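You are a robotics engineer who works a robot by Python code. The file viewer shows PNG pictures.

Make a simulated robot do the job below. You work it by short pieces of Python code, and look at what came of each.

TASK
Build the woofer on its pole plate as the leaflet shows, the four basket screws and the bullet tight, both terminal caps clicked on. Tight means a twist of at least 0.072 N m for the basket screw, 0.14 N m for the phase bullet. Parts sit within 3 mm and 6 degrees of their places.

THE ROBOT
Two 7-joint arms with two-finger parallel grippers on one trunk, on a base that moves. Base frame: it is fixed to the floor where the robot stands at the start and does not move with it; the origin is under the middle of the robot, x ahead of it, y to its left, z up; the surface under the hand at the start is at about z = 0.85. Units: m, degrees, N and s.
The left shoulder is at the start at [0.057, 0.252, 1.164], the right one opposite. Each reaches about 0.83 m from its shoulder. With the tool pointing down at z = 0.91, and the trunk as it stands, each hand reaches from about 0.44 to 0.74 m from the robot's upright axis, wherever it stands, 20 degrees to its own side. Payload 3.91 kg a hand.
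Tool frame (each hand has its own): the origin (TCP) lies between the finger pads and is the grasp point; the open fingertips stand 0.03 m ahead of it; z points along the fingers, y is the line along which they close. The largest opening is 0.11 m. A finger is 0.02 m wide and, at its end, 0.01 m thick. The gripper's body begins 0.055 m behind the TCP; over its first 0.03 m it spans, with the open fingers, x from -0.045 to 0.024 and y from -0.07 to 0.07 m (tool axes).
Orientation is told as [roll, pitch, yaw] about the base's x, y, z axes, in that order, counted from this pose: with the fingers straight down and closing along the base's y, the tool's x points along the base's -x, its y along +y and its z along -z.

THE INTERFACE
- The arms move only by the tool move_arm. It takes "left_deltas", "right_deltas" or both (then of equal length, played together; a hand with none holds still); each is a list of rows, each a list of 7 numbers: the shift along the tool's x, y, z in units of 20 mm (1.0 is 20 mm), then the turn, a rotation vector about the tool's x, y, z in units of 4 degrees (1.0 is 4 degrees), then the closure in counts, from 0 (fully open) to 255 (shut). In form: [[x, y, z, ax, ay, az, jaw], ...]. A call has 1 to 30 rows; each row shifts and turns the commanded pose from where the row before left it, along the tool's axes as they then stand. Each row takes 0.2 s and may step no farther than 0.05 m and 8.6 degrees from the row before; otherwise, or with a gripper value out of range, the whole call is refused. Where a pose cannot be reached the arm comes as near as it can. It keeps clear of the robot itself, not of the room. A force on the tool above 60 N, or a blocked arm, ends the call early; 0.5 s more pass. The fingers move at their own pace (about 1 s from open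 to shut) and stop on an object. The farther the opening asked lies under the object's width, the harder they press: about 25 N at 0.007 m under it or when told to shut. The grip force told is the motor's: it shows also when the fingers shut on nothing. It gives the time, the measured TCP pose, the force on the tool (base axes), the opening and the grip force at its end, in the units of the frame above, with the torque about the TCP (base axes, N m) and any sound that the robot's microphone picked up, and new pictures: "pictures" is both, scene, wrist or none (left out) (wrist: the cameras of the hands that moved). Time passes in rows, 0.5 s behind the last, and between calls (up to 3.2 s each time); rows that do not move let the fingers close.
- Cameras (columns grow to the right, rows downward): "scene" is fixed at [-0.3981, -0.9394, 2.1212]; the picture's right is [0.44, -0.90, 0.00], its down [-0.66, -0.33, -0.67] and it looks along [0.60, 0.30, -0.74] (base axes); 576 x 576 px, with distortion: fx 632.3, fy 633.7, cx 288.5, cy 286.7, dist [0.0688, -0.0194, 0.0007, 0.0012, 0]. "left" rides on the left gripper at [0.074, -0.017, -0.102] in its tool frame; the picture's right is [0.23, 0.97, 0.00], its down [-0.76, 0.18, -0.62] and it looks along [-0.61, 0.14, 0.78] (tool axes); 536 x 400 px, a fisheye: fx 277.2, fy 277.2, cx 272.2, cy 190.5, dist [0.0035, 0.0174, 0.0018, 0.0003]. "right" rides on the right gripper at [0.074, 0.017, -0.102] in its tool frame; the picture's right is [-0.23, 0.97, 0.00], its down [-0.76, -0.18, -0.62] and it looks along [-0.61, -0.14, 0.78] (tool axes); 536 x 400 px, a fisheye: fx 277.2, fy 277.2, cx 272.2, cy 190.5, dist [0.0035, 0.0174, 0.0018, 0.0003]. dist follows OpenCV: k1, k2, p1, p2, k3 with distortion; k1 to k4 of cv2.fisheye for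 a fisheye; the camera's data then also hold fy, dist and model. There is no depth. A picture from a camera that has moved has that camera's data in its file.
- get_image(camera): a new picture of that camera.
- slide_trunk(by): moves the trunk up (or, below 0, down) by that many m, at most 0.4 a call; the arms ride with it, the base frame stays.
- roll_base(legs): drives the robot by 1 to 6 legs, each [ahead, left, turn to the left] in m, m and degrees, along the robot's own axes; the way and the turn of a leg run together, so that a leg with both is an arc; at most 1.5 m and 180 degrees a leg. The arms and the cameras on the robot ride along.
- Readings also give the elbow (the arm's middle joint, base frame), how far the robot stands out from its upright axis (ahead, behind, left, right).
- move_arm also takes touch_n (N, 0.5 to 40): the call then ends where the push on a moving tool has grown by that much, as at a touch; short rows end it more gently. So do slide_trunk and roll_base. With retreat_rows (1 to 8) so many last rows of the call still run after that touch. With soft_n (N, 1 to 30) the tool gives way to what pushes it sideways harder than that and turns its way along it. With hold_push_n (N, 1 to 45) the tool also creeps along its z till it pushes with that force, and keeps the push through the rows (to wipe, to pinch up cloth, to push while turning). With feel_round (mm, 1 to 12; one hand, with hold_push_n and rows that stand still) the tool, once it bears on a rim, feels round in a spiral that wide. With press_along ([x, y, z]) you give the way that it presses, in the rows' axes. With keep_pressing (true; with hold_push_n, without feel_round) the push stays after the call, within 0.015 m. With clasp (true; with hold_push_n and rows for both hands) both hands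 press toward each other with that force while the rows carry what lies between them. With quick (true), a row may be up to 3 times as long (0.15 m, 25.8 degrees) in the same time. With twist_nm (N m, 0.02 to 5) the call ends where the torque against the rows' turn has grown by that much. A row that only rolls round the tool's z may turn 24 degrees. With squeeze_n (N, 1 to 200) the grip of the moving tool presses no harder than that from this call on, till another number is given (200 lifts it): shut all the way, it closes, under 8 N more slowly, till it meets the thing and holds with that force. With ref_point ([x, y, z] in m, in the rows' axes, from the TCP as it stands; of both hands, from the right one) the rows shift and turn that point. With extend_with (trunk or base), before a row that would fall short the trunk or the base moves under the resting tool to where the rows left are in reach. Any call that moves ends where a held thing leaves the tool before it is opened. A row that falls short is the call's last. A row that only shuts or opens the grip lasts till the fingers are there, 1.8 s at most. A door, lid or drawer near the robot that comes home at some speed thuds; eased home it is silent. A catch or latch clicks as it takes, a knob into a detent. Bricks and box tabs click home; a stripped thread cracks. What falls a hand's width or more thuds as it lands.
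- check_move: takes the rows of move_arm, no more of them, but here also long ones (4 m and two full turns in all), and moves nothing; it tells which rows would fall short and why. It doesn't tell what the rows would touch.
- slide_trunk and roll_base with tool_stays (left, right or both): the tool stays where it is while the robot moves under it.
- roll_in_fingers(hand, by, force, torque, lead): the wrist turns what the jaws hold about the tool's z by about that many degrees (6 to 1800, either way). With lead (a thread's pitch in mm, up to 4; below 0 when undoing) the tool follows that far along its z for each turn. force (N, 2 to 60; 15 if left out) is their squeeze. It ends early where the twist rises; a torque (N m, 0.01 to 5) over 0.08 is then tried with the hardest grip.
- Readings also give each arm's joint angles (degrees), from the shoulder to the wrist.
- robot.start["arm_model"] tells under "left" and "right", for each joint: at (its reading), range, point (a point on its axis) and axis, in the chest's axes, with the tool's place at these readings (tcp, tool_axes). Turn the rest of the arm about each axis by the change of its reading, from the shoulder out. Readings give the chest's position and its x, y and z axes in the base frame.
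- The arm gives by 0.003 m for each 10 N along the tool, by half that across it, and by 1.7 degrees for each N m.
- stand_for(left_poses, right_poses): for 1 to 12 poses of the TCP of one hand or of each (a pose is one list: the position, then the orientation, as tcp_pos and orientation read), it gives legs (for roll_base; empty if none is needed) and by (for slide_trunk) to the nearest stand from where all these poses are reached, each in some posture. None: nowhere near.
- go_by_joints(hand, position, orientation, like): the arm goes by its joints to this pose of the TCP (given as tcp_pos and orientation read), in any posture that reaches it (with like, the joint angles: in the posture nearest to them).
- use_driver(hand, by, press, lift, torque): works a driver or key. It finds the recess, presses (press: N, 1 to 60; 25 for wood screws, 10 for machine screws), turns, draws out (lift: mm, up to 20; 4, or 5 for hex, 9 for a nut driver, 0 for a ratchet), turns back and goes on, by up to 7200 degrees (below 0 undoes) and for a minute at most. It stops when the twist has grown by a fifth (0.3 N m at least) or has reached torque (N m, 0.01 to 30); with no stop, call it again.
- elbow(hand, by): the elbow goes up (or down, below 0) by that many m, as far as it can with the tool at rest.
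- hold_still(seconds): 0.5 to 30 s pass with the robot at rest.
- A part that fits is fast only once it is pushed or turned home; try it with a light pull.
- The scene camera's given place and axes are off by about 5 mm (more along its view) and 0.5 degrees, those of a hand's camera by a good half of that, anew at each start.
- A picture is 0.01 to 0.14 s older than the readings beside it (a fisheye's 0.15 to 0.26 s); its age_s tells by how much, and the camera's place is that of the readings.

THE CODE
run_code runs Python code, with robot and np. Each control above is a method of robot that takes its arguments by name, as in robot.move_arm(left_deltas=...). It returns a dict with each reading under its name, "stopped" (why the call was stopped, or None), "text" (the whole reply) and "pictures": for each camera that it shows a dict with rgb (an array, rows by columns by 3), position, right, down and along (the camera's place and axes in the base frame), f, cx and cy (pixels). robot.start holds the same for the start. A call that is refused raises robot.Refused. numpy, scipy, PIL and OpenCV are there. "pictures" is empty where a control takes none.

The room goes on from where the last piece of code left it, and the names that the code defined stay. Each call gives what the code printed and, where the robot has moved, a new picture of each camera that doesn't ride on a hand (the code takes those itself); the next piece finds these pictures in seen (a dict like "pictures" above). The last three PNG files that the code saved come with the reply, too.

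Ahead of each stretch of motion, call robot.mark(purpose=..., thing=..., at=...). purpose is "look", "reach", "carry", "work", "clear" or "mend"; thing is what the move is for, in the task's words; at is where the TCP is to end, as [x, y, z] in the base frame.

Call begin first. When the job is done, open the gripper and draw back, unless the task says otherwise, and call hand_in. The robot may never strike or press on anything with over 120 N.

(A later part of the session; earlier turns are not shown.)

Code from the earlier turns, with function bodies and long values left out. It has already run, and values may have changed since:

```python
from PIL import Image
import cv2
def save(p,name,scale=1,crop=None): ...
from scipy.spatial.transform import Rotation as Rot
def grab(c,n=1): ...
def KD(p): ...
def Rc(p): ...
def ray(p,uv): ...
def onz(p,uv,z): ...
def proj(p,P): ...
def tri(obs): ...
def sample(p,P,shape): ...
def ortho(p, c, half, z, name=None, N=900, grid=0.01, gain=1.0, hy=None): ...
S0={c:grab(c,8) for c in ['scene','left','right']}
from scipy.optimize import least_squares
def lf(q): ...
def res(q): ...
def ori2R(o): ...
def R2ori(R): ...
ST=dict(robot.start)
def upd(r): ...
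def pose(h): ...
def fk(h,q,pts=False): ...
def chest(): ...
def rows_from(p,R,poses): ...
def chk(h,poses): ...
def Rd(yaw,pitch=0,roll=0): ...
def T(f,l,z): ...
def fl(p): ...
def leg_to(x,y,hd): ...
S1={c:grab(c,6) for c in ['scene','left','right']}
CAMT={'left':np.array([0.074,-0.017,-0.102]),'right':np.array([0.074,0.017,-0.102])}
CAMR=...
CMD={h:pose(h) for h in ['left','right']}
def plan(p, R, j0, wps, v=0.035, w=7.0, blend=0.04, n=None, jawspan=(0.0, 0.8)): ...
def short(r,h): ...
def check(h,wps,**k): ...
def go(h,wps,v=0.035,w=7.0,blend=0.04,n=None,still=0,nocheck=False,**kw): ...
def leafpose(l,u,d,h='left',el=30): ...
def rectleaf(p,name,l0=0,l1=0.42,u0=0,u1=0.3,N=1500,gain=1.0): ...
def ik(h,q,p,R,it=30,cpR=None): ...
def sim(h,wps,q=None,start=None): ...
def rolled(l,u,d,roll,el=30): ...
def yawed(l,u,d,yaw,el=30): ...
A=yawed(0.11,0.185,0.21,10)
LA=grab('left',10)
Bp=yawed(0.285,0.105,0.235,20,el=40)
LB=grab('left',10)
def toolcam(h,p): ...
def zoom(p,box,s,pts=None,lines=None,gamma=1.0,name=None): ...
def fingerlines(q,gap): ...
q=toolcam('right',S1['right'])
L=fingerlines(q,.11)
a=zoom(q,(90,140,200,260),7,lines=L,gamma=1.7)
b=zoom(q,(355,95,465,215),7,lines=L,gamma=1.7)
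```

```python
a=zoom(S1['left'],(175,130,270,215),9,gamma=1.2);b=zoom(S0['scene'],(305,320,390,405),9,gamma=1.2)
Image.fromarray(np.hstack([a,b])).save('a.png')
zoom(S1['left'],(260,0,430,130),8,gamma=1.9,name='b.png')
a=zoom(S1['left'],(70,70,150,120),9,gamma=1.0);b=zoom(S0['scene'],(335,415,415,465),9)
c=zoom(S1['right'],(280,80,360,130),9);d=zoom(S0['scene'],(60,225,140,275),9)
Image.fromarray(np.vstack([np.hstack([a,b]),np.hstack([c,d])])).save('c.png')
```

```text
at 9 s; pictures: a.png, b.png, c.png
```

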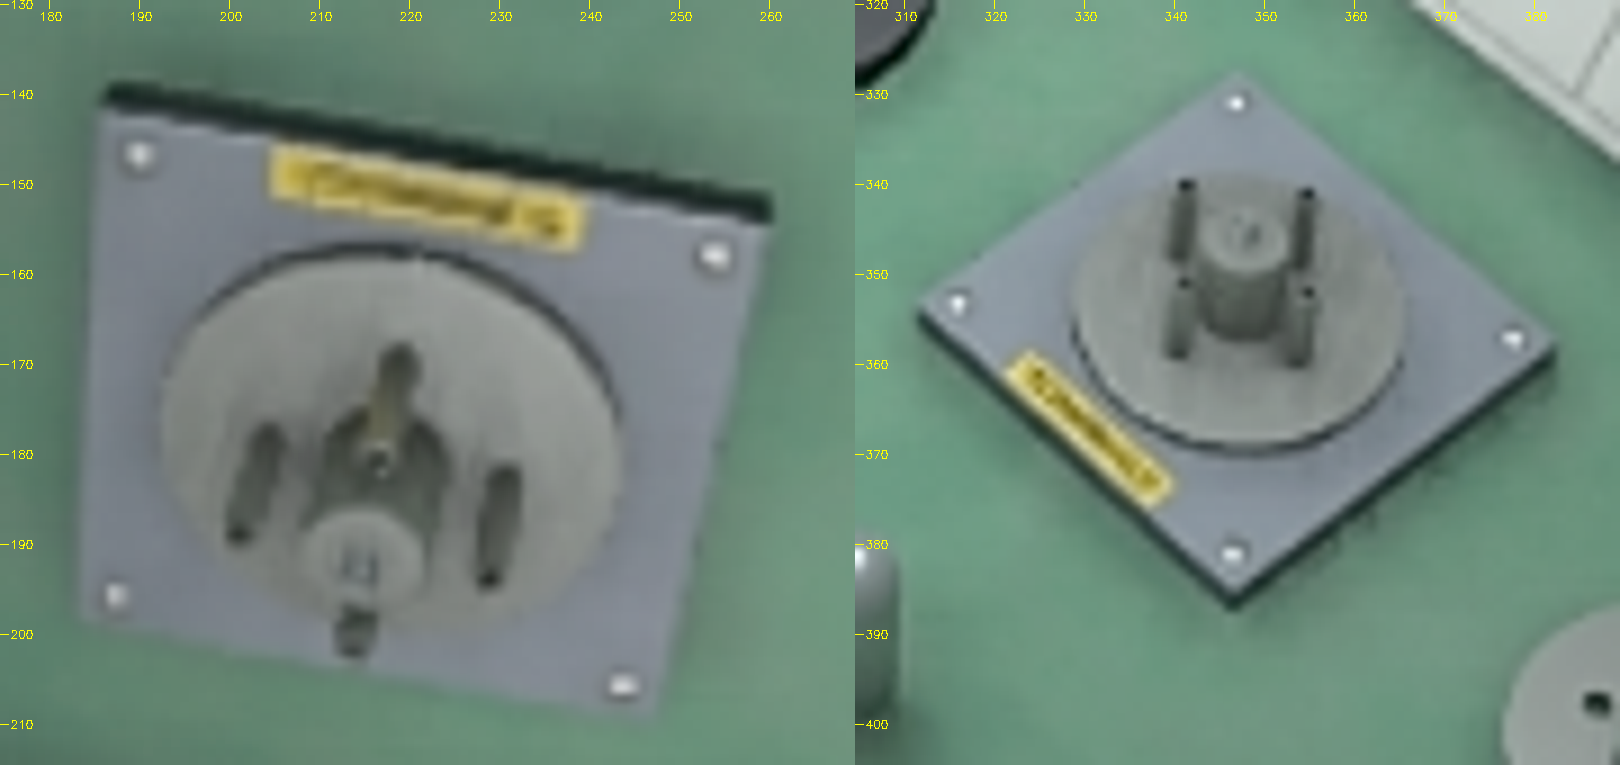

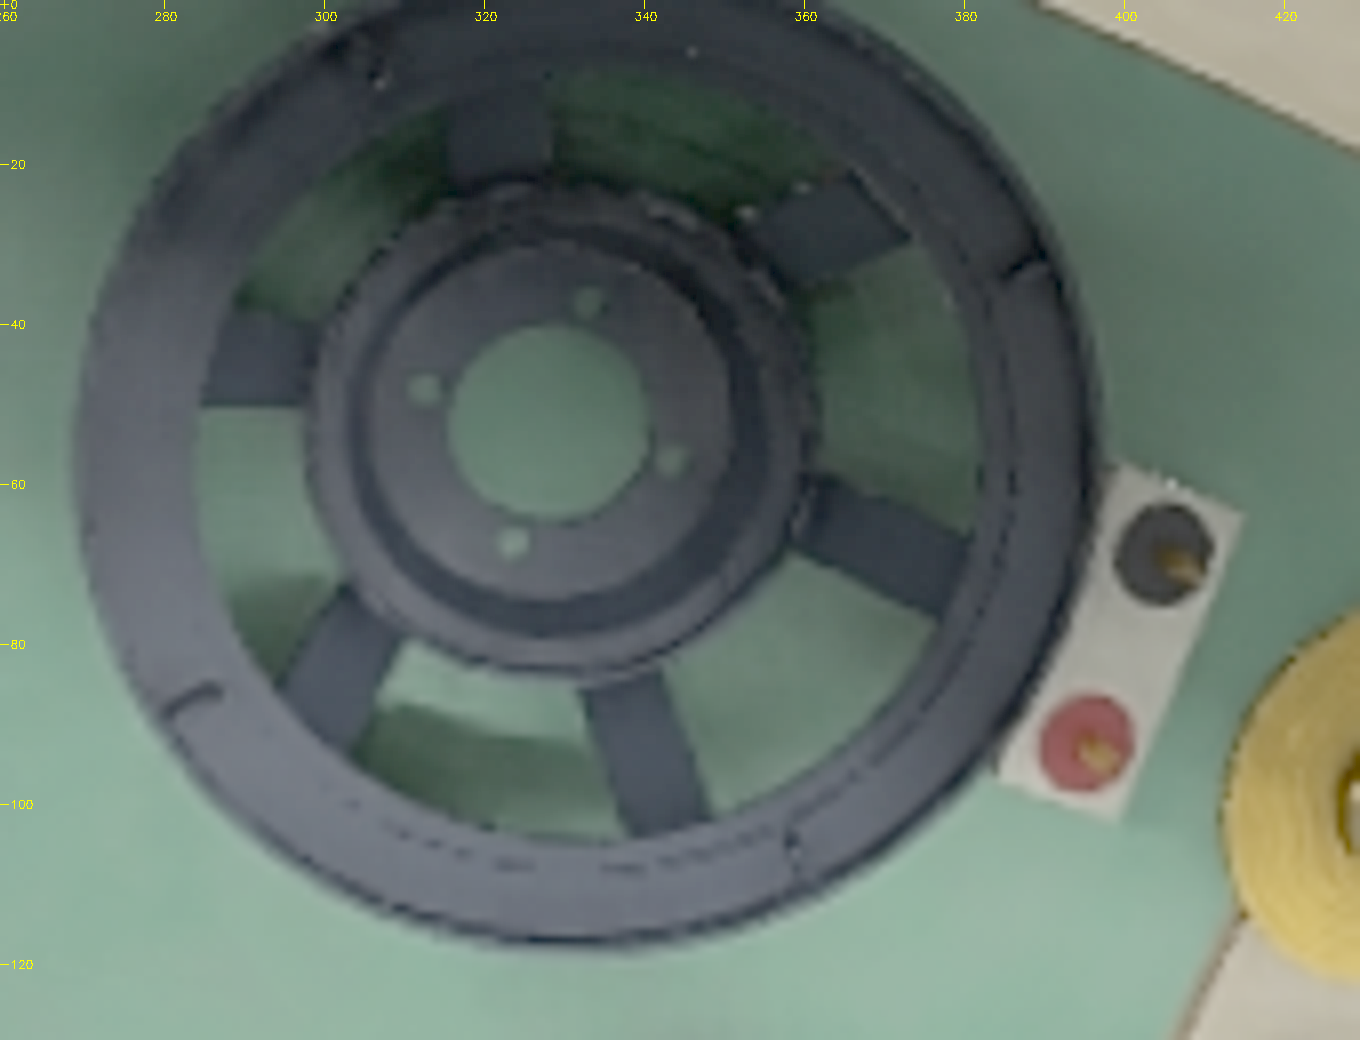

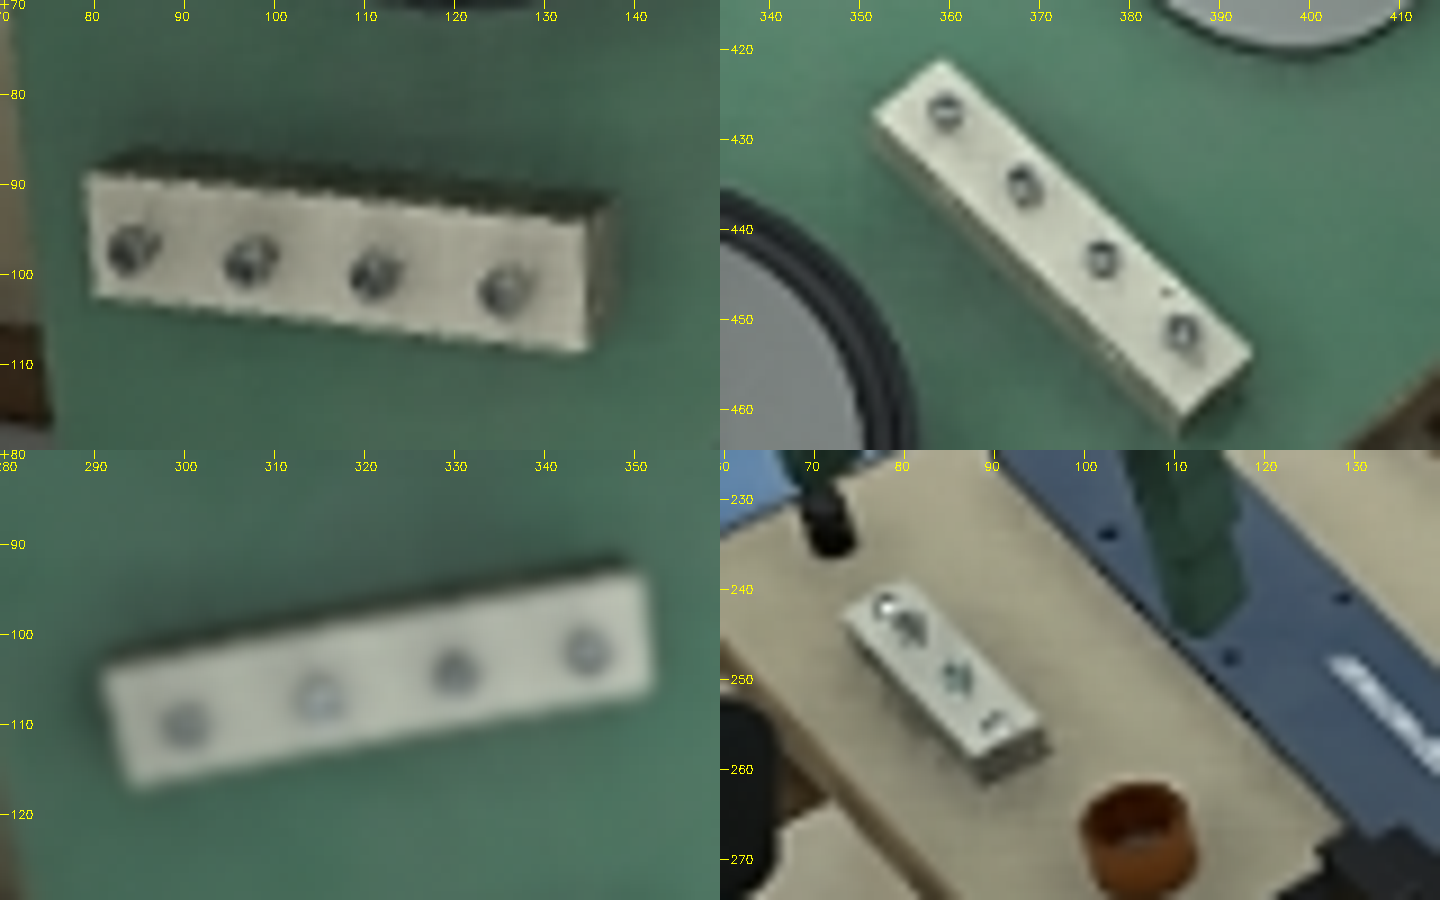

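```python
src='''
VIEWS={}
def avgpose(L):
    W=np.array([w for _,_,w in L],float);W/=W.sum()
    return sum(w*p for (p,_,_),w in zip(L,W)),Rot.from_matrix(np.array([R for _,R,_ in L])).mean(W).as_matrix()
def campose(h,p):
    R=Rot.from_matrix(Rc(p)@CAMR[h].T).as_matrix();return np.array(p['position'])-R@CAMT[h],R
def addview(name,h,p,extra=()):
    v=dict(h=h,pic=p)
    if h!='scene':
        v['cam']=campose(h,p);v['pose']=avgpose([v['cam']+(1,)]+list(extra))
    v['d']=np.zeros(6);VIEWS[name]=v;return v
DC={k:np.zeros(6) for k in['left','right','scene']}
def camof(name,dc=None,d=None):
    v=VIEWS[name];h=v['h'];dc=DC[h] if dc is None else dc;d=v['d'] if d is None else d
    q=dict(v['pic']);dR=Rot.from_rotvec(dc[3:]).as_matrix()
    if h=='scene':
        q['position']=np.array(v['pic']['position'])+dc[:3];C=dR@Rc(v['pic'])
    else:
        p,R=v['pose'];p=p+d[:3];R=Rot.from_rotvec(d[3:]).as_matrix()@R
        q['position']=p+R@(CAMT[h]+dc[:3]);C=R@dR@CAMR[h]
    q['right'],q['down'],q['along']=C.T;return q
def tcam(h,p,dc=None):
    dc=DC[h] if dc is None else dc;q=dict(p);q['position']=CAMT[h]+dc[:3]
    q['right'],q['down'],q['along']=(Rot.from_rotvec(dc[3:]).as_matrix()@CAMR[h]).T;return q
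def snap(name,h,n=6,usecmd=True):
    p=grab(h,n)
    if h=='scene': addview(name,h,p);return camof(name)
    ex=[pose(h)+(1,)]
    if usecmd: ex.append(CMD[h]+(1.5,))
    v=addview(name,h,p,ex);v['read']=pose(h);v['cmd']=CMD[h];v['q']=ST[h+'_joint angles'];v['chest']=chest();v['gap']=ST[h+'_finger_gap']
    return camof(name)
'''
exec(src)
addview('sc0','scene',S0['scene']);addview('sc1','scene',S1['scene'])
st=robot.start
addview('L0','left',S0['left'],[(np.array(st['left_tcp_pos']),ori2R(st['left_orientation']),1)])
addview('R0','right',S0['right'],[(np.array(st['right_tcp_pos']),ori2R(st['right_orientation']),1)])
addview('L1','left',S1['left'],[(np.array([0.2976,-0.5429,1.1389]),ori2R([0,0,-22.9]),1)])
addview('R1','right',S1['right'],[(np.array([0.1589,-0.816,1.2156]),ori2R([-0.1,0,-22.9]),1)])
ims=[]
for h,p,pts in [('left',LA,[(104,230),(185,247),(381,272),(436,275)]),('right',S1['right'],[(83,283),(139,283),(362,258),(456,236)])]:
    ims.append(np.hstack([zoom(p,(x-15,y-15,x+15,y+15),12,gamma=2.5) for x,y in pts]))
Image.fromarray(np.vstack(ims)).save('a.png')
a=zoom(S1['right'],(310,120,460,200),8);b=zoom(S0['right'],(50,110,200,190),8)
Image.fromarray(np.vstack([a,b])).save('b.png')
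zoom(S0['scene'],(370,380,430,430),14,name='c.png')
```

```text
at 9 s; pictures: a.png, b.png, c.png
```

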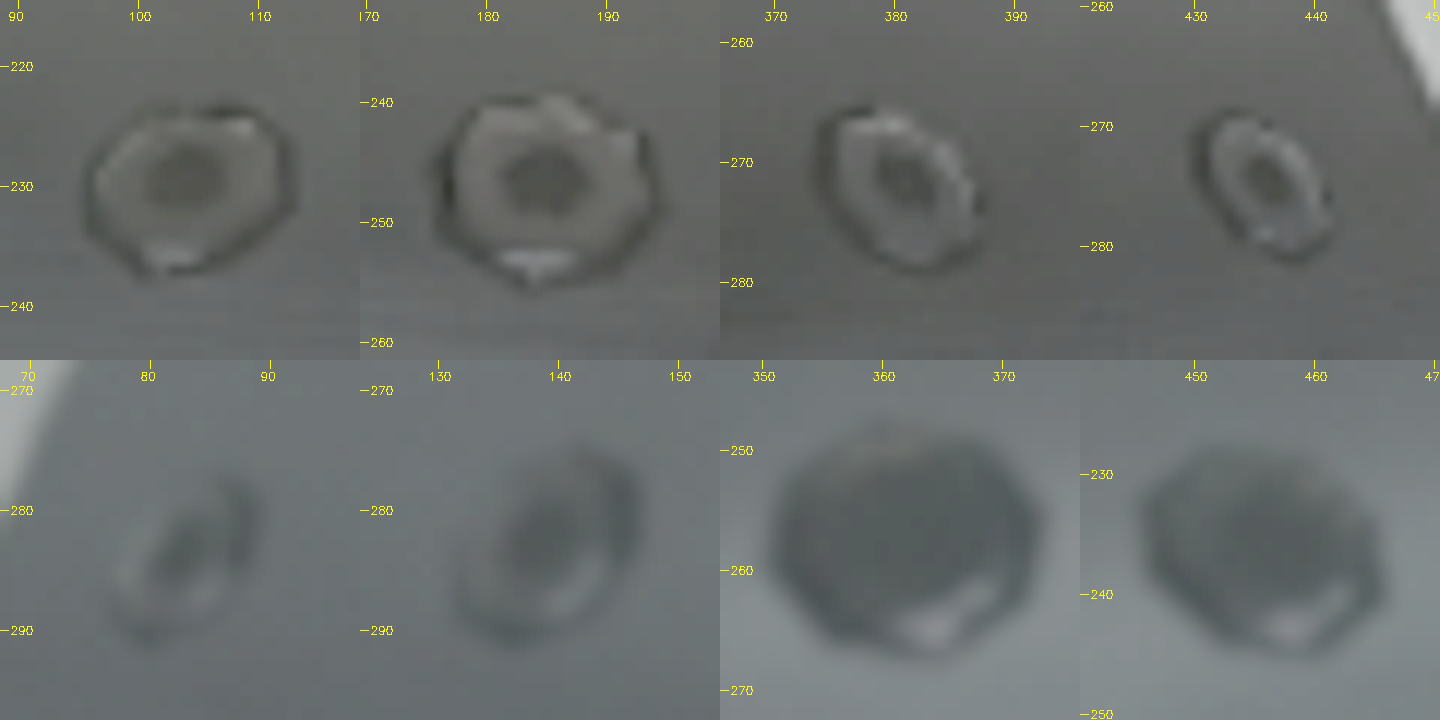

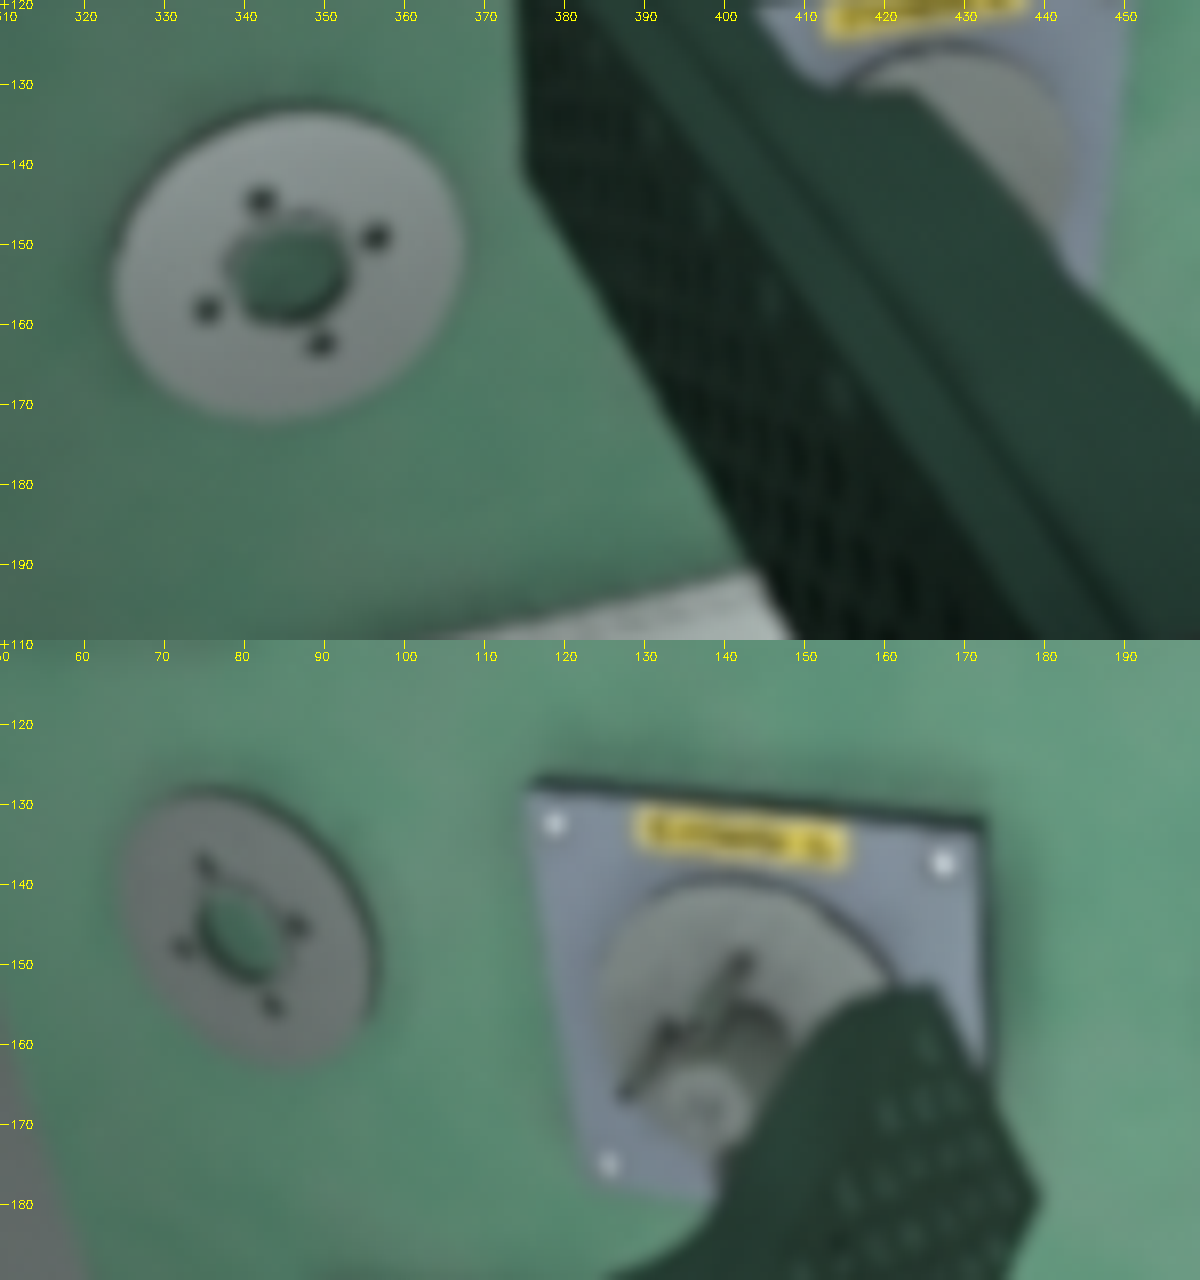

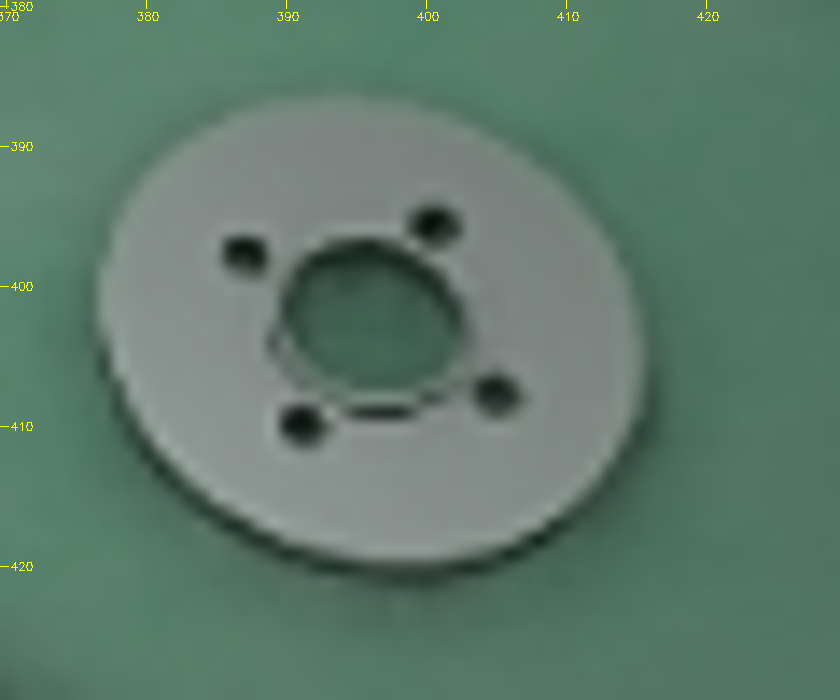

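```python
OBS={
'bFR':{'L1':(189.9,146.5),'sc0':(346.4,381.0),'R0':(118.8,132.4)},
'bFL':{'L1':(253.8,157.8),'sc0':(315.9,353.1),'R0':(167.3,137.2),'R1':(448.0,117.6)},
'bBR':{'L1':(187.3,195.6),'sc0':(377.5,357.0),'R0':(125.5,175.0)},
'bBL':{'L1':(243.7,205.6),'sc0':(346.9,330.9)},
'pF':{'L1':(216.8,180.8),'sc0':(341.1,351.0)},
'pR':{'L1':(201.0,188.8),'sc0':(354.9,352.0),'R0':(127.5,166.0)},
'pL':{'L1':(228.9,193.9),'sc0':(341.3,340.0)},
's1':{'L1':(125.6,102.0),'R1':(344.8,101.8),'sc0':(359.5,426.8)},
's2':{'L1':(110.8,100.3),'R1':(330.0,104.2),'sc0':(368.4,435.1)},
's3':{'L1':(97.0,98.9),'R1':(315.0,107.0),'sc0':(377.0,443.2)},
's4':{'L1':(83.9,97.8),'R1':(300.2,110.0),'sc0':(385.8,451.4)},
'tF':{'R1':(342.2,144.5),'R0':(75.0,137.5),'sc0':(391.2,409.9)},
'tL':{'R1':(356.5,149.1),'R0':(86.5,145.3),'sc0':(387.0,397.8)},
'tB':{'R1':(349.5,162.5),'R0':(83.4,155.0),'sc0':(400.6,395.7)},
'tR':{'R1':(335.4,158.2),'R0':(72.3,147.8),'sc0':(405.0,407.8)},
}
BOLT={'left':[(103.9,229.4),(184.9,246.7),(380.8,271.7),(436.2,274.7)],'right':[(82.7,283.8),(138.7,282.5),(362.2,257.0),(455.7,235.6)]}
# finger corners: (side, x, gap, uv) ; far edge points: (side,gap,uv)
FC={'left':[(-1,.01,.11,(171.5,114.8)),(-1,-.01,.11,(170.3,145.0)),(1,.01,.11,(366.8,154.5)),(1,-.01,.11,(355.3,180.8))],
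    'right':[(-1,.01,.11,(166.5,152.5)),(-1,-.01,.11,(179.5,179.5)),(1,.01,.11,(373,108.5)),(1,-.01,.11,(375,141.5))]}
FE={'left':[(-1,.11,(134.8,210)),(1,.11,(381,249))],'right':[(-1,.11,(149.5,253)),(1,.11,(416,213))]}
src='''
PTS={}
def BA(verbose=True,sp=0.0006,sr=0.12):
    names=[k for k in OBS if len(OBS[k])>1];vs=sorted({v for k in names for v in OBS[k] if VIEWS[v]['h']!='scene'})
    for k in names:
        if k not in PTS: PTS[k]=tri([(camof(v),uv) for v,uv in OBS[k].items()])[0]
    x0=np.r_[DC['left'],DC['right'],DC['scene'],GB,np.concatenate([VIEWS[v]['d'] for v in vs]),np.concatenate([PTS[k] for k in names])]
    byv={}
    for i,k in enumerate(names):
        for v,uv in OBS[k].items(): byv.setdefault(v,[]).append((i,uv))
    def un(x):
        dc={'left':x[:6],'right':x[6:12],'scene':x[12:18]};gb=x[18:26];d={v:x[26+6*i:32+6*i] for i,v in enumerate(vs)}
        return dc,gb,d,x[26+6*len(vs):].reshape(-1,3)
    def f(x,det=False):
        dc,gb,d,P=un(x);r=[];D={}
        for v,L in byv.items():
            c=camof(v,dc[VIEWS[v]['h']],d.get(v,np.zeros(6)));e=proj(c,P[[i for i,_ in L]])-np.array([u for _,u in L]);r.append(e.ravel()/0.35);D[v]=e
        for h in['left','right']:
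            c=tcam(h,S0[h],dc[h])
            e=proj(c,[[gb[0],-gb[1],gb[2]],[gb[3],-gb[4],gb[5]],[gb[3],gb[4],gb[5]],[gb[0],gb[1],gb[2]]])-np.array(BOLT[h]);r.append(e.ravel()/0.5);D[h+'bolt']=e
            e=proj(c,[[x_*(1+gb[6]),s*g/2,.03+gb[7]] for s,x_,g,_ in FC[h]])-np.array([u[3] for u in FC[h]]);r.append(e.ravel()/0.5);D[h+'fc']=e
            for s,g,uv in FE[h]:
                dd=ray(c,uv)[0];o=c['position'];t=(s*g/2-o[1])/dd[1];r.append([((o+t*dd)[0]+.01*(1+gb[6]))/0.0004])
            r.append(dc[h][:3]/0.003);r.append(np.degrees(dc[h][3:])/0.3)
        r.append(dc['scene'][:3]/0.007);r.append(np.degrees(dc['scene'][3:])/0.5);r.append([gb[6]/0.05,gb[7]/0.0005])
        for v in vs: r.append(d[v][:3]/sp);r.append(np.degrees(d[v][3:])/sr)
        return D if det else np.concatenate(r)
    o=least_squares(f,x0,loss='soft_l1',f_scale=2.0,x_scale=0.001)
    dc,gb,d,P=un(o.x);DC.update(dc);GB[:]=gb
    for v in vs: VIEWS[v]['d']=d[v]
    for k,p in zip(names,P): PTS[k]=p
    C=np.sqrt(np.diag(np.linalg.inv(o.jac.T@o.jac)))
    for i,h in enumerate(['left','right','scene']): print(h,np.round(dc[h][:3]*1000,2),np.round(np.degrees(dc[h][3:]),2),'+-',np.round(C[6*i:6*i+3]*1000,2),np.round(np.degrees(C[6*i+3:6*i+6]),2))
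    print('gb',gb)
    if verbose:
        print({k:round(float(np.sqrt((e**2).mean())),2) for k,e in f(o.x,True).items()})
        for k,s in zip(names,C[26+6*len(vs):].reshape(-1,3)): print(k,PTS[k],np.round(s*1000,1))
'''
exec(src)
GB=np.array([0.025,0.05,-0.06,0.025,0.03,-0.06,0,0])
BA()
```

```text
left [-1.17  0.58  0.49] [-0.3   0.38  0.16] +- [0.37 0.27 0.63] [0.09 0.19 0.1 ]
right [-7.34  0.37  8.18] [ 0.12 -0.01  0.  ] +- [0.34 0.25 0.62] [0.08 0.17 0.09]
scene [-2.8  -1.05 -1.42] [-0.22  0.15 -0.07] +- [4.94 5.65 5.71] [0.23 0.23 0.19]
gb [ 0.0227  0.0451 -0.0625  0.0226  0.0248 -0.0625 -0.0621 -0.0002]
{'L1': 0.06, 'sc0': 0.08, 'R0': 0.1, 'R1': 0.1, 'leftbolt': 0.09, 'leftfc': 0.32, 'rightbolt': 0.12, 'rightfc': 0.27}
bFR [ 0.4107 -0.6955  0.856 ] [1.6 1.2 2.2]
bFL [ 0.4519 -0.5976  0.8559] [1.7 1.  2.1]
bBR [ 0.5085 -0.7365  0.8556] [2.  1.4 2.3]
bBL [ 0.5506 -0.6384  0.8546] [3.  1.2 3.4]
pF [ 0.4614 -0.6581  0.8911] [2.1 1.2 2.7]
pR [ 0.4719 -0.6888  0.8919] [1.8 1.2 2.1]
pL [ 0.4906 -0.6459  0.8917] [2.4 1.2 2.8]
s1 [ 0.3074 -0.7695  0.8648] [1.3 1.1 1.9]
s2 [ 0.2971 -0.794   0.8649] [1.3 1.2 1.9]
s3 [ 0.2871 -0.8181  0.8651] [1.3 1.2 1.9]
s4 [ 0.2773 -0.842   0.8655] [1.3 1.2 1.9]
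tF [ 0.3872 -0.8159  0.852 ] [1.7 1.3 2.2]
tL [ 0.4134 -0.7966  0.8516] [1.7 1.3 2.2]
tB [ 0.4333 -0.8227  0.8507] [1.8 1.3 2.2]
tR [ 0.4074 -0.8422  0.8509] [1.8 1.4 2.2]
at 9 s; pictures: none, as the robot has not moved
```

```python
X,e=tri([(camof('L0'),(320.0,136.8)),(camof('sc0'),(105.7,265.1))]);print(X,e)
def J(gap): return float(np.clip(255*(1-gap/0.11),0,255))
SL=X.copy()
robot.mark(purpose='reach',thing='copper sleeve',at=[SL[0],SL[1],0.882])
r=go('left',[(np.array([SL[0],SL[1],0.95]),Rd(21),J(0.06))],v=0.04)
c=snap('L2','left');save(c,'l.png',2)
ortho(c,SL,0.04,SL[2],'a.png',N=800)
```

```text
[0.4592 0.0398 0.8644] [array([-0.2,  0.3]), array([-0.2,  0.1])]
t=12.1 left pos=[0.4602, 0.0406, 0.9506] ori=[0.0, 0.0, 21.1] F=[-0.4, -0.4, 0.7] T=[0.0, 0.0, 0.0] gap=0.0603 grip=0.0 q=[111.6, 109.0, -92.2, 121.3, -91.7, 85.5, -123.7]   ["left joints allow a turn about the tool's z of: [40.0, -290.0]"]
   err mm [1.  0.8 0.6] deg [ 0.  -0.   0.1]
at 12 s; pictures: scene, l.png, a.png
```

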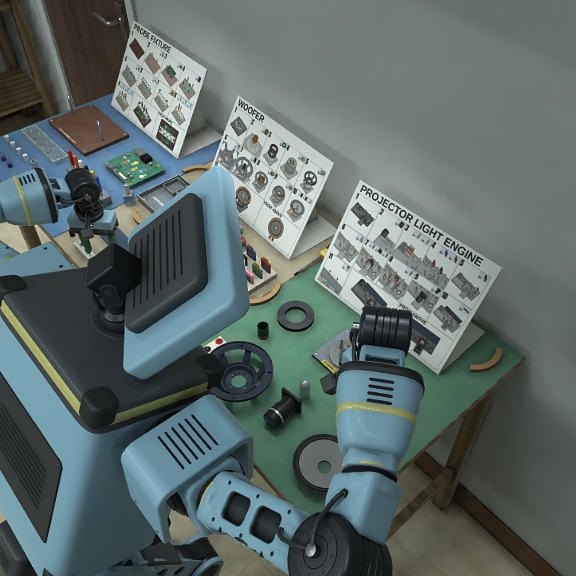

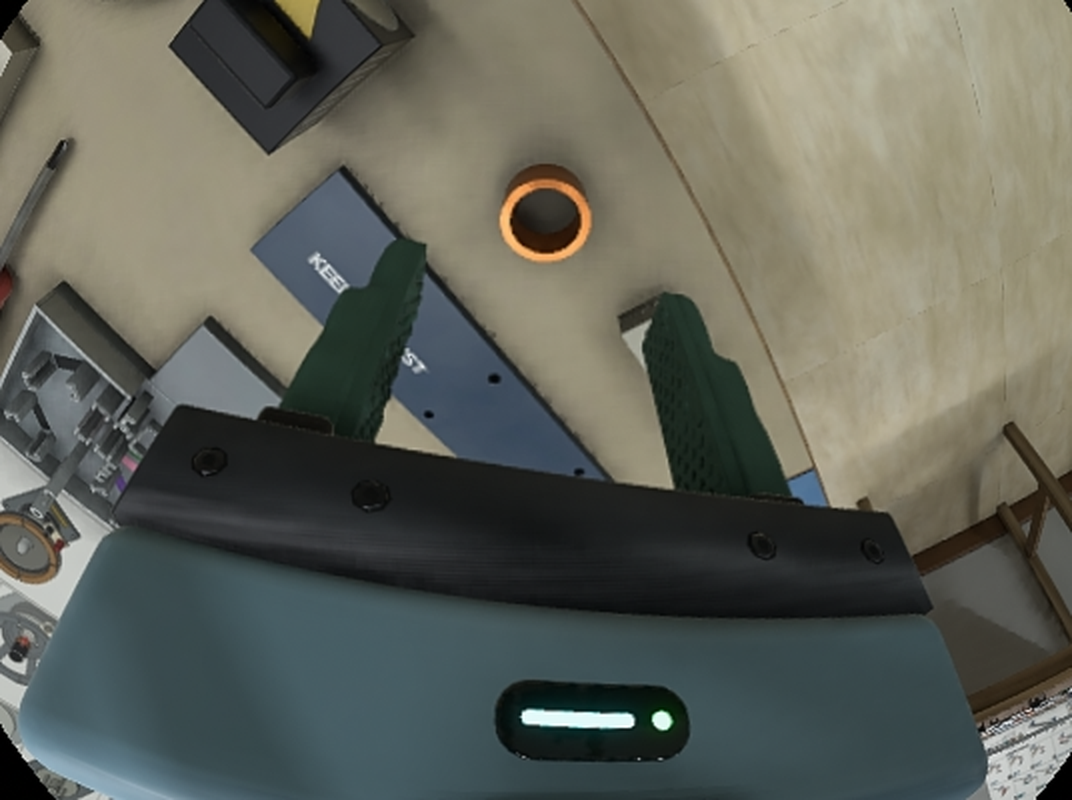

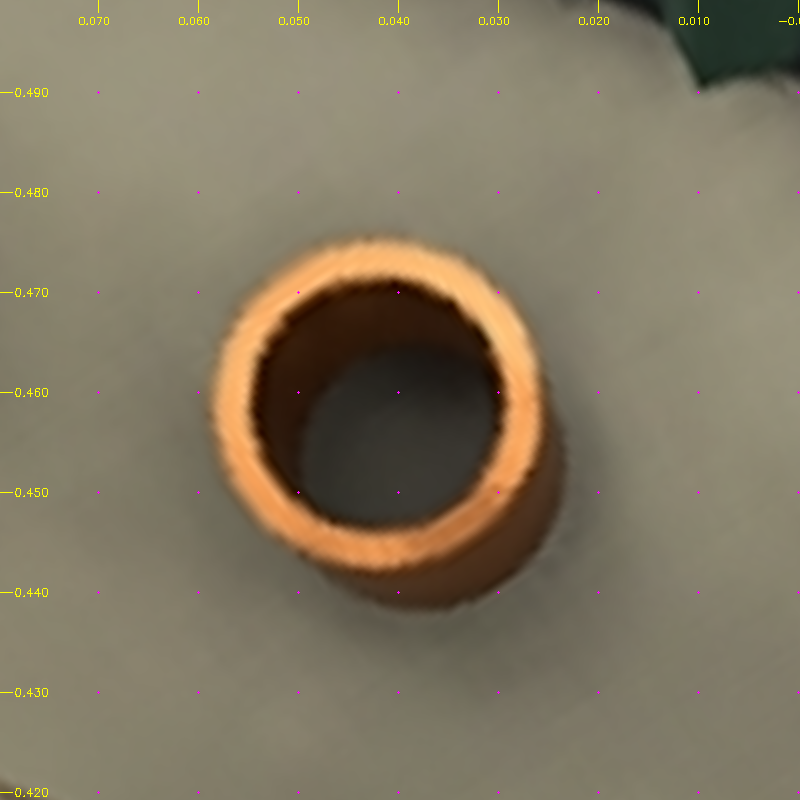

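```python
src='''
from scipy.ndimage import map_coordinates, gaussian_filter
def blob(p,uv,r=3,sign=-1):
    g=p['rgb'].astype(float).mean(2);uv=np.array(uv,float)
    for i in range(5):
        x0,y0=np.round(uv).astype(int);R=int(r+2);Y,X=np.mgrid[y0-R:y0+R+1,x0-R:x0+R+1];G=g[Y,X];d=np.hypot(X-uv[0],Y-uv[1])
        bg=np.median(G[(d>r)&(d<r+2)]);w=np.clip(sign*(G-bg),0,None)*(d<=r);w=np.clip(w-0.25*w.max(),0,None)
        uv=np.array([(w*X).sum(),(w*Y).sum()])/w.sum()
    return tuple(np.round(uv,2))
def circ(c,r,z,n=72,a0=0,a1=360):
    a=np.radians(np.linspace(a0,a1,n));return np.stack([c[0]+r*np.cos(a),c[1]+r*np.sin(a),np.full(n,z)],1)
def edges(p,P,Pout,rng=3,sign=0,thr=4,ch=None):
    # search along image normal (towards Pout); sign=+1: brighter outside
    a=proj(p,P);b=proj(p,Pout);t=np.gradient(a,axis=0);n=np.stack([-t[:,1],t[:,0]],1);n/=np.linalg.norm(n,axis=1,keepdims=True)
    n*=np.sign(((b-a)*n).sum(1))[:,None];s=np.arange(-rng-1,rng+1.01,0.25);im=p['rgb'].astype(float);out=[]
    H,W=im.shape[:2]
    for u,m in zip(a,n):
        q=u+s[:,None]*m
        if q[:,0].min()<1 or q[:,1].min()<1 or q[:,0].max()>W-2 or q[:,1].max()>H-2: continue
        pr=np.stack([map_coordinates(im[:,:,k],[q[:,1],q[:,0]],order=1) for k in range(3)],1)
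        g=(pr[8:]-pr[:-8])/2;ss=s[4:-4]
        if ch is not None: gg=g@np.array(ch,float)*sign
        elif sign: gg=g.mean(1)*sign
        else: gg=np.linalg.norm(g,axis=1)/1.73
        i=int(np.argmax(gg))
        if gg[i]<thr or i==0 or i==len(gg)-1: continue
        lo=i;hi=i
        while lo>0 and gg[lo-1]>0.6*gg[i]: lo-=1
        while hi<len(gg)-1 and gg[hi+1]>0.6*gg[i]: hi+=1
        w=gg[lo:hi+1]-0.6*gg[i];out.append(u+m*(w*ss[lo:hi+1]).sum()/w.sum())
    return np.array(out).reshape(-1,2)
def fitc(views,c,r,z,fixz=False,fixr=False,rng=3,its=3,show=None,pr=True,**k):
    # views: list of cam or (cam,a0,a1); horizontal circle
    x=np.array([c[0],c[1],r,z],float)
    for it in range(its):
        E=[]
        for v in views:
            p,a0,a1=v if isinstance(v,tuple) else (v,0,355)
            n=max(8,int((a1-a0)/4));e=edges(p,circ(x,x[2],x[3],n,a0,a1),circ(x,x[2]*1.05,x[3],n,a0,a1),rng=rng if it==0 else min(rng,2),**k)
            if len(e): E.append((p,e))
        def f(y):
            R=[]
            for p,e in E:
                Q=np.atleast_2d(onz(p,e,y[3]));R.append((np.hypot(Q[:,0]-y[0],Q[:,1]-y[1])-y[2])/np.linalg.norm(Q-p['position'],axis=1)*p['f'])
            return np.r_[np.concatenate(R),(y[3]-z)*(1e6 if fixz else 1),(y[2]-r)*(1e6 if fixr else 1)]
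        o=least_squares(f,x,loss='cauchy',f_scale=0.35,x_scale=0.001);x=o.x
    if pr: print('circle c=(%.4f,%.4f) r=%.4f z=%.4f n=%s medres=%.2f'%(*x,[len(e) for _,e in E],np.median(np.abs(o.fun))))
    if show:
        ims=[]
        for p,e in E:
            L=proj(p,circ(x,x[2],x[3]));m=L.mean(0);hw=int(np.abs(L-m).max()*1.3+4);s=max(1,600//(2*hw))
            ims.append(cv2.resize(zoom(p,(int(m[0]-hw),int(m[1]-hw),int(m[0]-hw)+2*hw,int(m[1]-hw)+2*hw),s,pts=e,lines=[L],gamma=1.3),(600,600)))
        Image.fromarray(np.hstack(ims)).save(show)
    return x
'''
exec(src)
L0,L2,sc0=camof('L0'),camof('L2'),camof('sc0')
OBS['lid1']={'L2':blob(L2,(246.8,189),4),'L0':blob(L0,(318.8,177.2),2.5),'sc0':blob(sc0,(116.2,247.5),2)}
OBS['lid2']={'L2':blob(L2,(214.2,206.8),3.5),'L0':blob(L0,(304,191.6),2.2),'sc0':blob(sc0,(128.7,240.8),2)}
OBS['lid3']={'L2':blob(L2,(289.2,235.3),3.5),'L0':blob(L0,(348.2,196.4),2.2),'sc0':blob(sc0,(102.6,233.8),2)}
print(OBS['lid1'],OBS['lid2'],OBS['lid3'])
q=tcam('left',L2)
zoom(q,(180,110,350,190),8,lines=fingerlines(q,.0603),gamma=1.5,name='a.png')
BA()
L0,L2,sc0=camof('L0'),camof('L2'),camof('sc0')
x=fitc([L0,L2],(0.459,0.042),0.0125,0.8644,sign=1,show='b.png')
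x2=fitc([L0,L2],x,0.0165,x[3],sign=-1,ch=(1,0,-1))
x3=fitc([(L2,170,270)],x,x2[2],0.846,fixr=True,sign=1,show='c.png',its=1)
```

```text
{'L2': (np.float64(246.68), np.float64(188.96)), 'L0': (np.float64(318.62), np.float64(177.15)), 'sc0': (np.float64(116.3), np.float64(247.63))} {'L2': (np.float64(213.94), np.float64(206.89)), 'L0': (np.float64(304.11), np.float64(191.66)), 'sc0': (np.float64(128.71), np.float64(241.0))} {'L2': (np.float64(288.78), np.float64(236.27)), 'L0': (np.float64(348.3), np.float64(196.3)), 'sc0': (np.float64(102.61), np.float64(233.92))}
left [-1.2   0.51  0.48] [-0.33  0.4   0.14] +- [0.34 0.26 0.61] [0.08 0.16 0.1 ]
right [-7.36  0.39  8.17] [ 0.11 -0.   -0.  ] +- [0.32 0.25 0.61] [0.08 0.16 0.09]
scene [-2.92 -5.52 -0.09] [-0.03  0.18 -0.05] +- [4.9  4.37 5.42] [0.16 0.22 0.11]
gb [ 0.0226  0.0451 -0.0625  0.0226  0.0248 -0.0624 -0.0622 -0.0001]
{'L1': 0.06, 'sc0': 0.1, 'R0': 0.1, 'R1': 0.11, 'L2': 0.08, 'L0': 0.12, 'leftbolt': 0.1, 'leftfc': 0.31, 'rightbolt': 0.13, 'rightfc': 0.27}
bFR [ 0.4108 -0.6952  0.8561] [1.5 1.1 2.1]
bFL [ 0.4519 -0.5973  0.8561] [1.5 0.9 2. ]
bBR [ 0.5085 -0.7362  0.8557] [1.8 1.2 2.2]
bBL [ 0.5505 -0.638   0.855 ] [2.6 1.  3.1]
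pF [ 0.4615 -0.6578  0.8912] [1.9 1.  2.5]
pR [ 0.4719 -0.6885  0.8919] [1.6 1.1 2. ]
pL [ 0.4906 -0.6456  0.8918] [2.1 1.  2.7]
s1 [ 0.3075 -0.7694  0.8645] [1.2 1.1 1.9]
s2 [ 0.2972 -0.7939  0.8646] [1.2 1.1 1.9]
s3 [ 0.2872 -0.818   0.8647] [1.2 1.2 1.9]
s4 [ 0.2774 -0.8419  0.865 ] [1.2 1.2 1.9]
tF [ 0.3872 -0.8158  0.8519] [1.6 1.2 2.1]
tL [ 0.4134 -0.7964  0.8515] [1.7 1.2 2.1]
tB [ 0.4333 -0.8225  0.8506] [1.7 1.3 2.2]
tR [ 0.4074 -0.842   0.8507] [1.7 1.3 2.2]
lid1 [0.5388 0.0676 0.8526] [3.1 1.7 4.3]
lid2 [0.576  0.0523 0.8523] [2.9 1.3 3.3]
lid3 [0.5651 0.1347 0.8567] [4.8 4.  5.9]
circle c=(0.4572,0.0405) r=0.0125 z=0.8689 n=[88, 88] medres=0.14
circle c=(0.4597,0.0422) r=0.0166 z=0.8614 n=[88, 88] medres=0.16
circle c=(0.4596,0.0424) r=0.0166 z=0.8414 n=[25] medres=0.04
at 12 s; pictures: a.png, b.png, c.png
```

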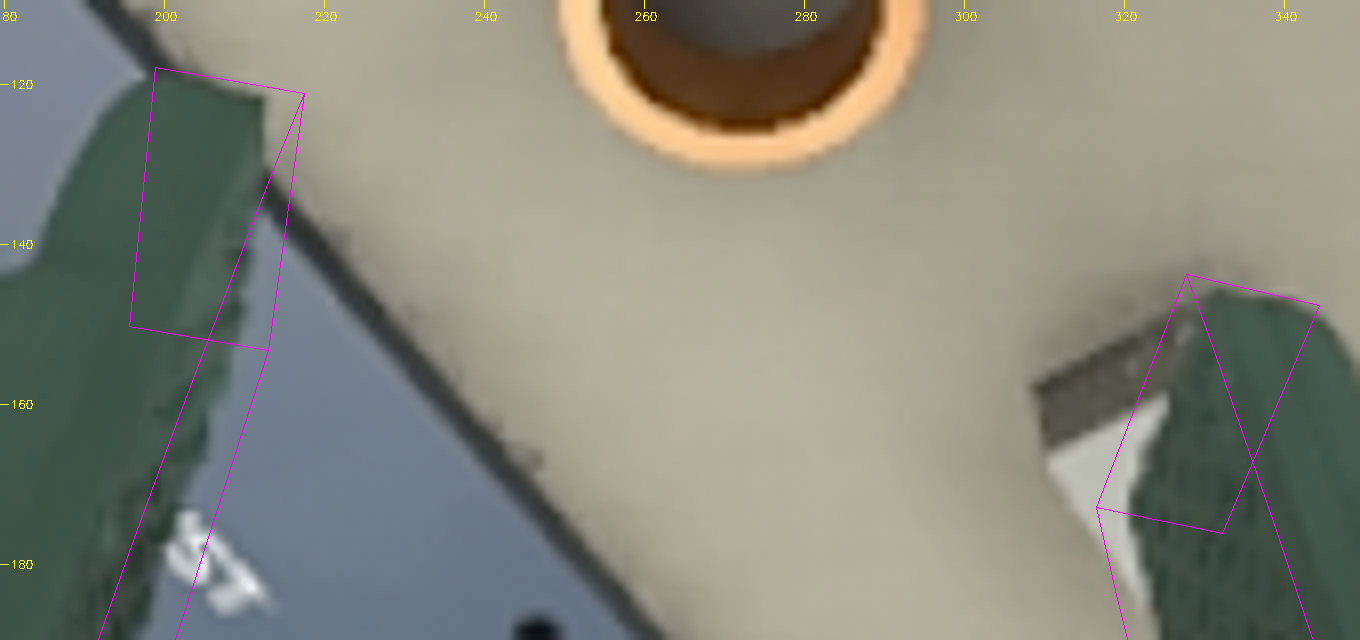

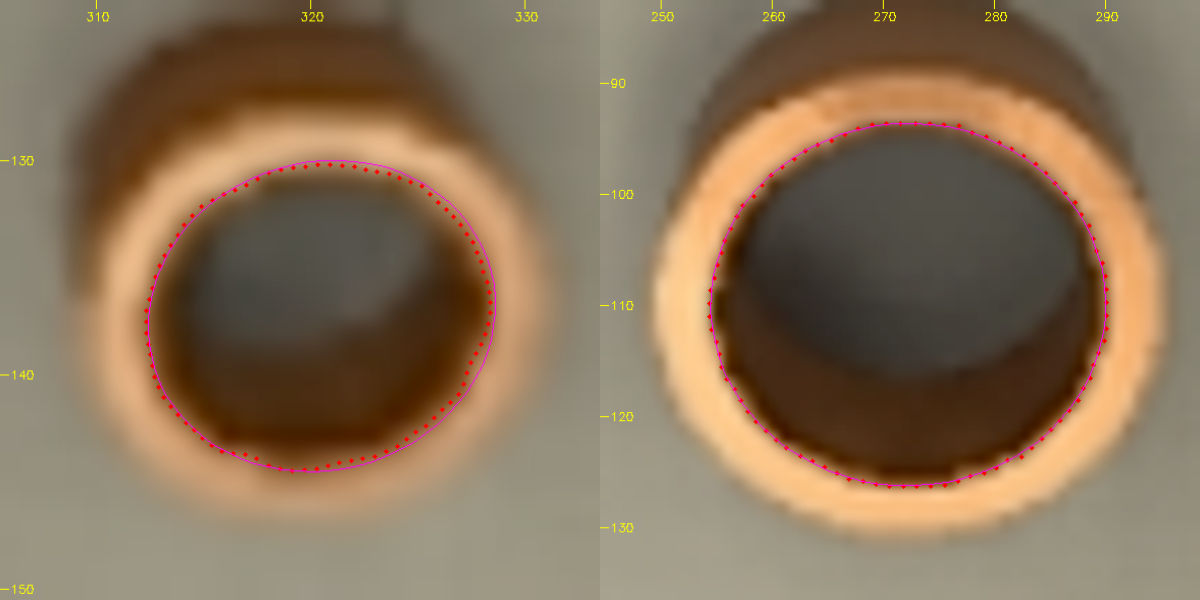

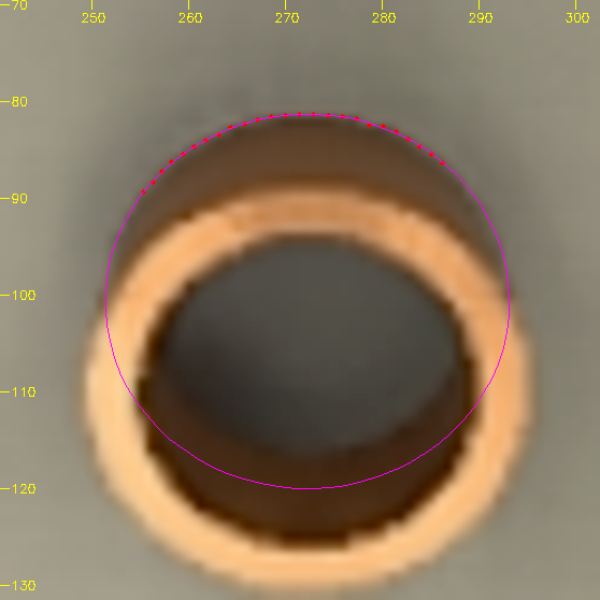

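```python
r=robot.get_image(camera='left');p=r['pictures']['left'];print({k:v for k,v in p.items() if k!='rgb'},r.keys())
print(VIEWS['L2']['pic']['position'])
q=tcam('left',p)
zoom(q,(180,110,350,260),7,lines=fingerlines(q,.0603),gamma=1.5,name='a.png')
d=np.abs(p['rgb'].astype(float)-VIEWS['L2']['pic']['rgb']).mean(2);Image.fromarray(np.clip(d*8,0,255).astype(np.uint8)).save('b.png')
```

```text
{'position': array([ 0.3956, -0.0016,  1.0534]), 'right': array([-0.5623,  0.827 , -0.0003]), 'down': array([0.6455, 0.439 , 0.625 ]), 'along': array([ 0.5169,  0.3512, -0.7807]), 'f': 277.2, 'cx': 272.2, 'cy': 190.5, 'fy': 277.2, 'dist': array([0.0035, 0.0174, 0.0018, 0.0003]), 'model': 'fisheye', 'age_s': 0.214} dict_keys(['stopped', 'text', 'taken', 'pictures'])
[ 0.3956 -0.0016  1.0534]
at 12 s; pictures: a.png, b.png
```

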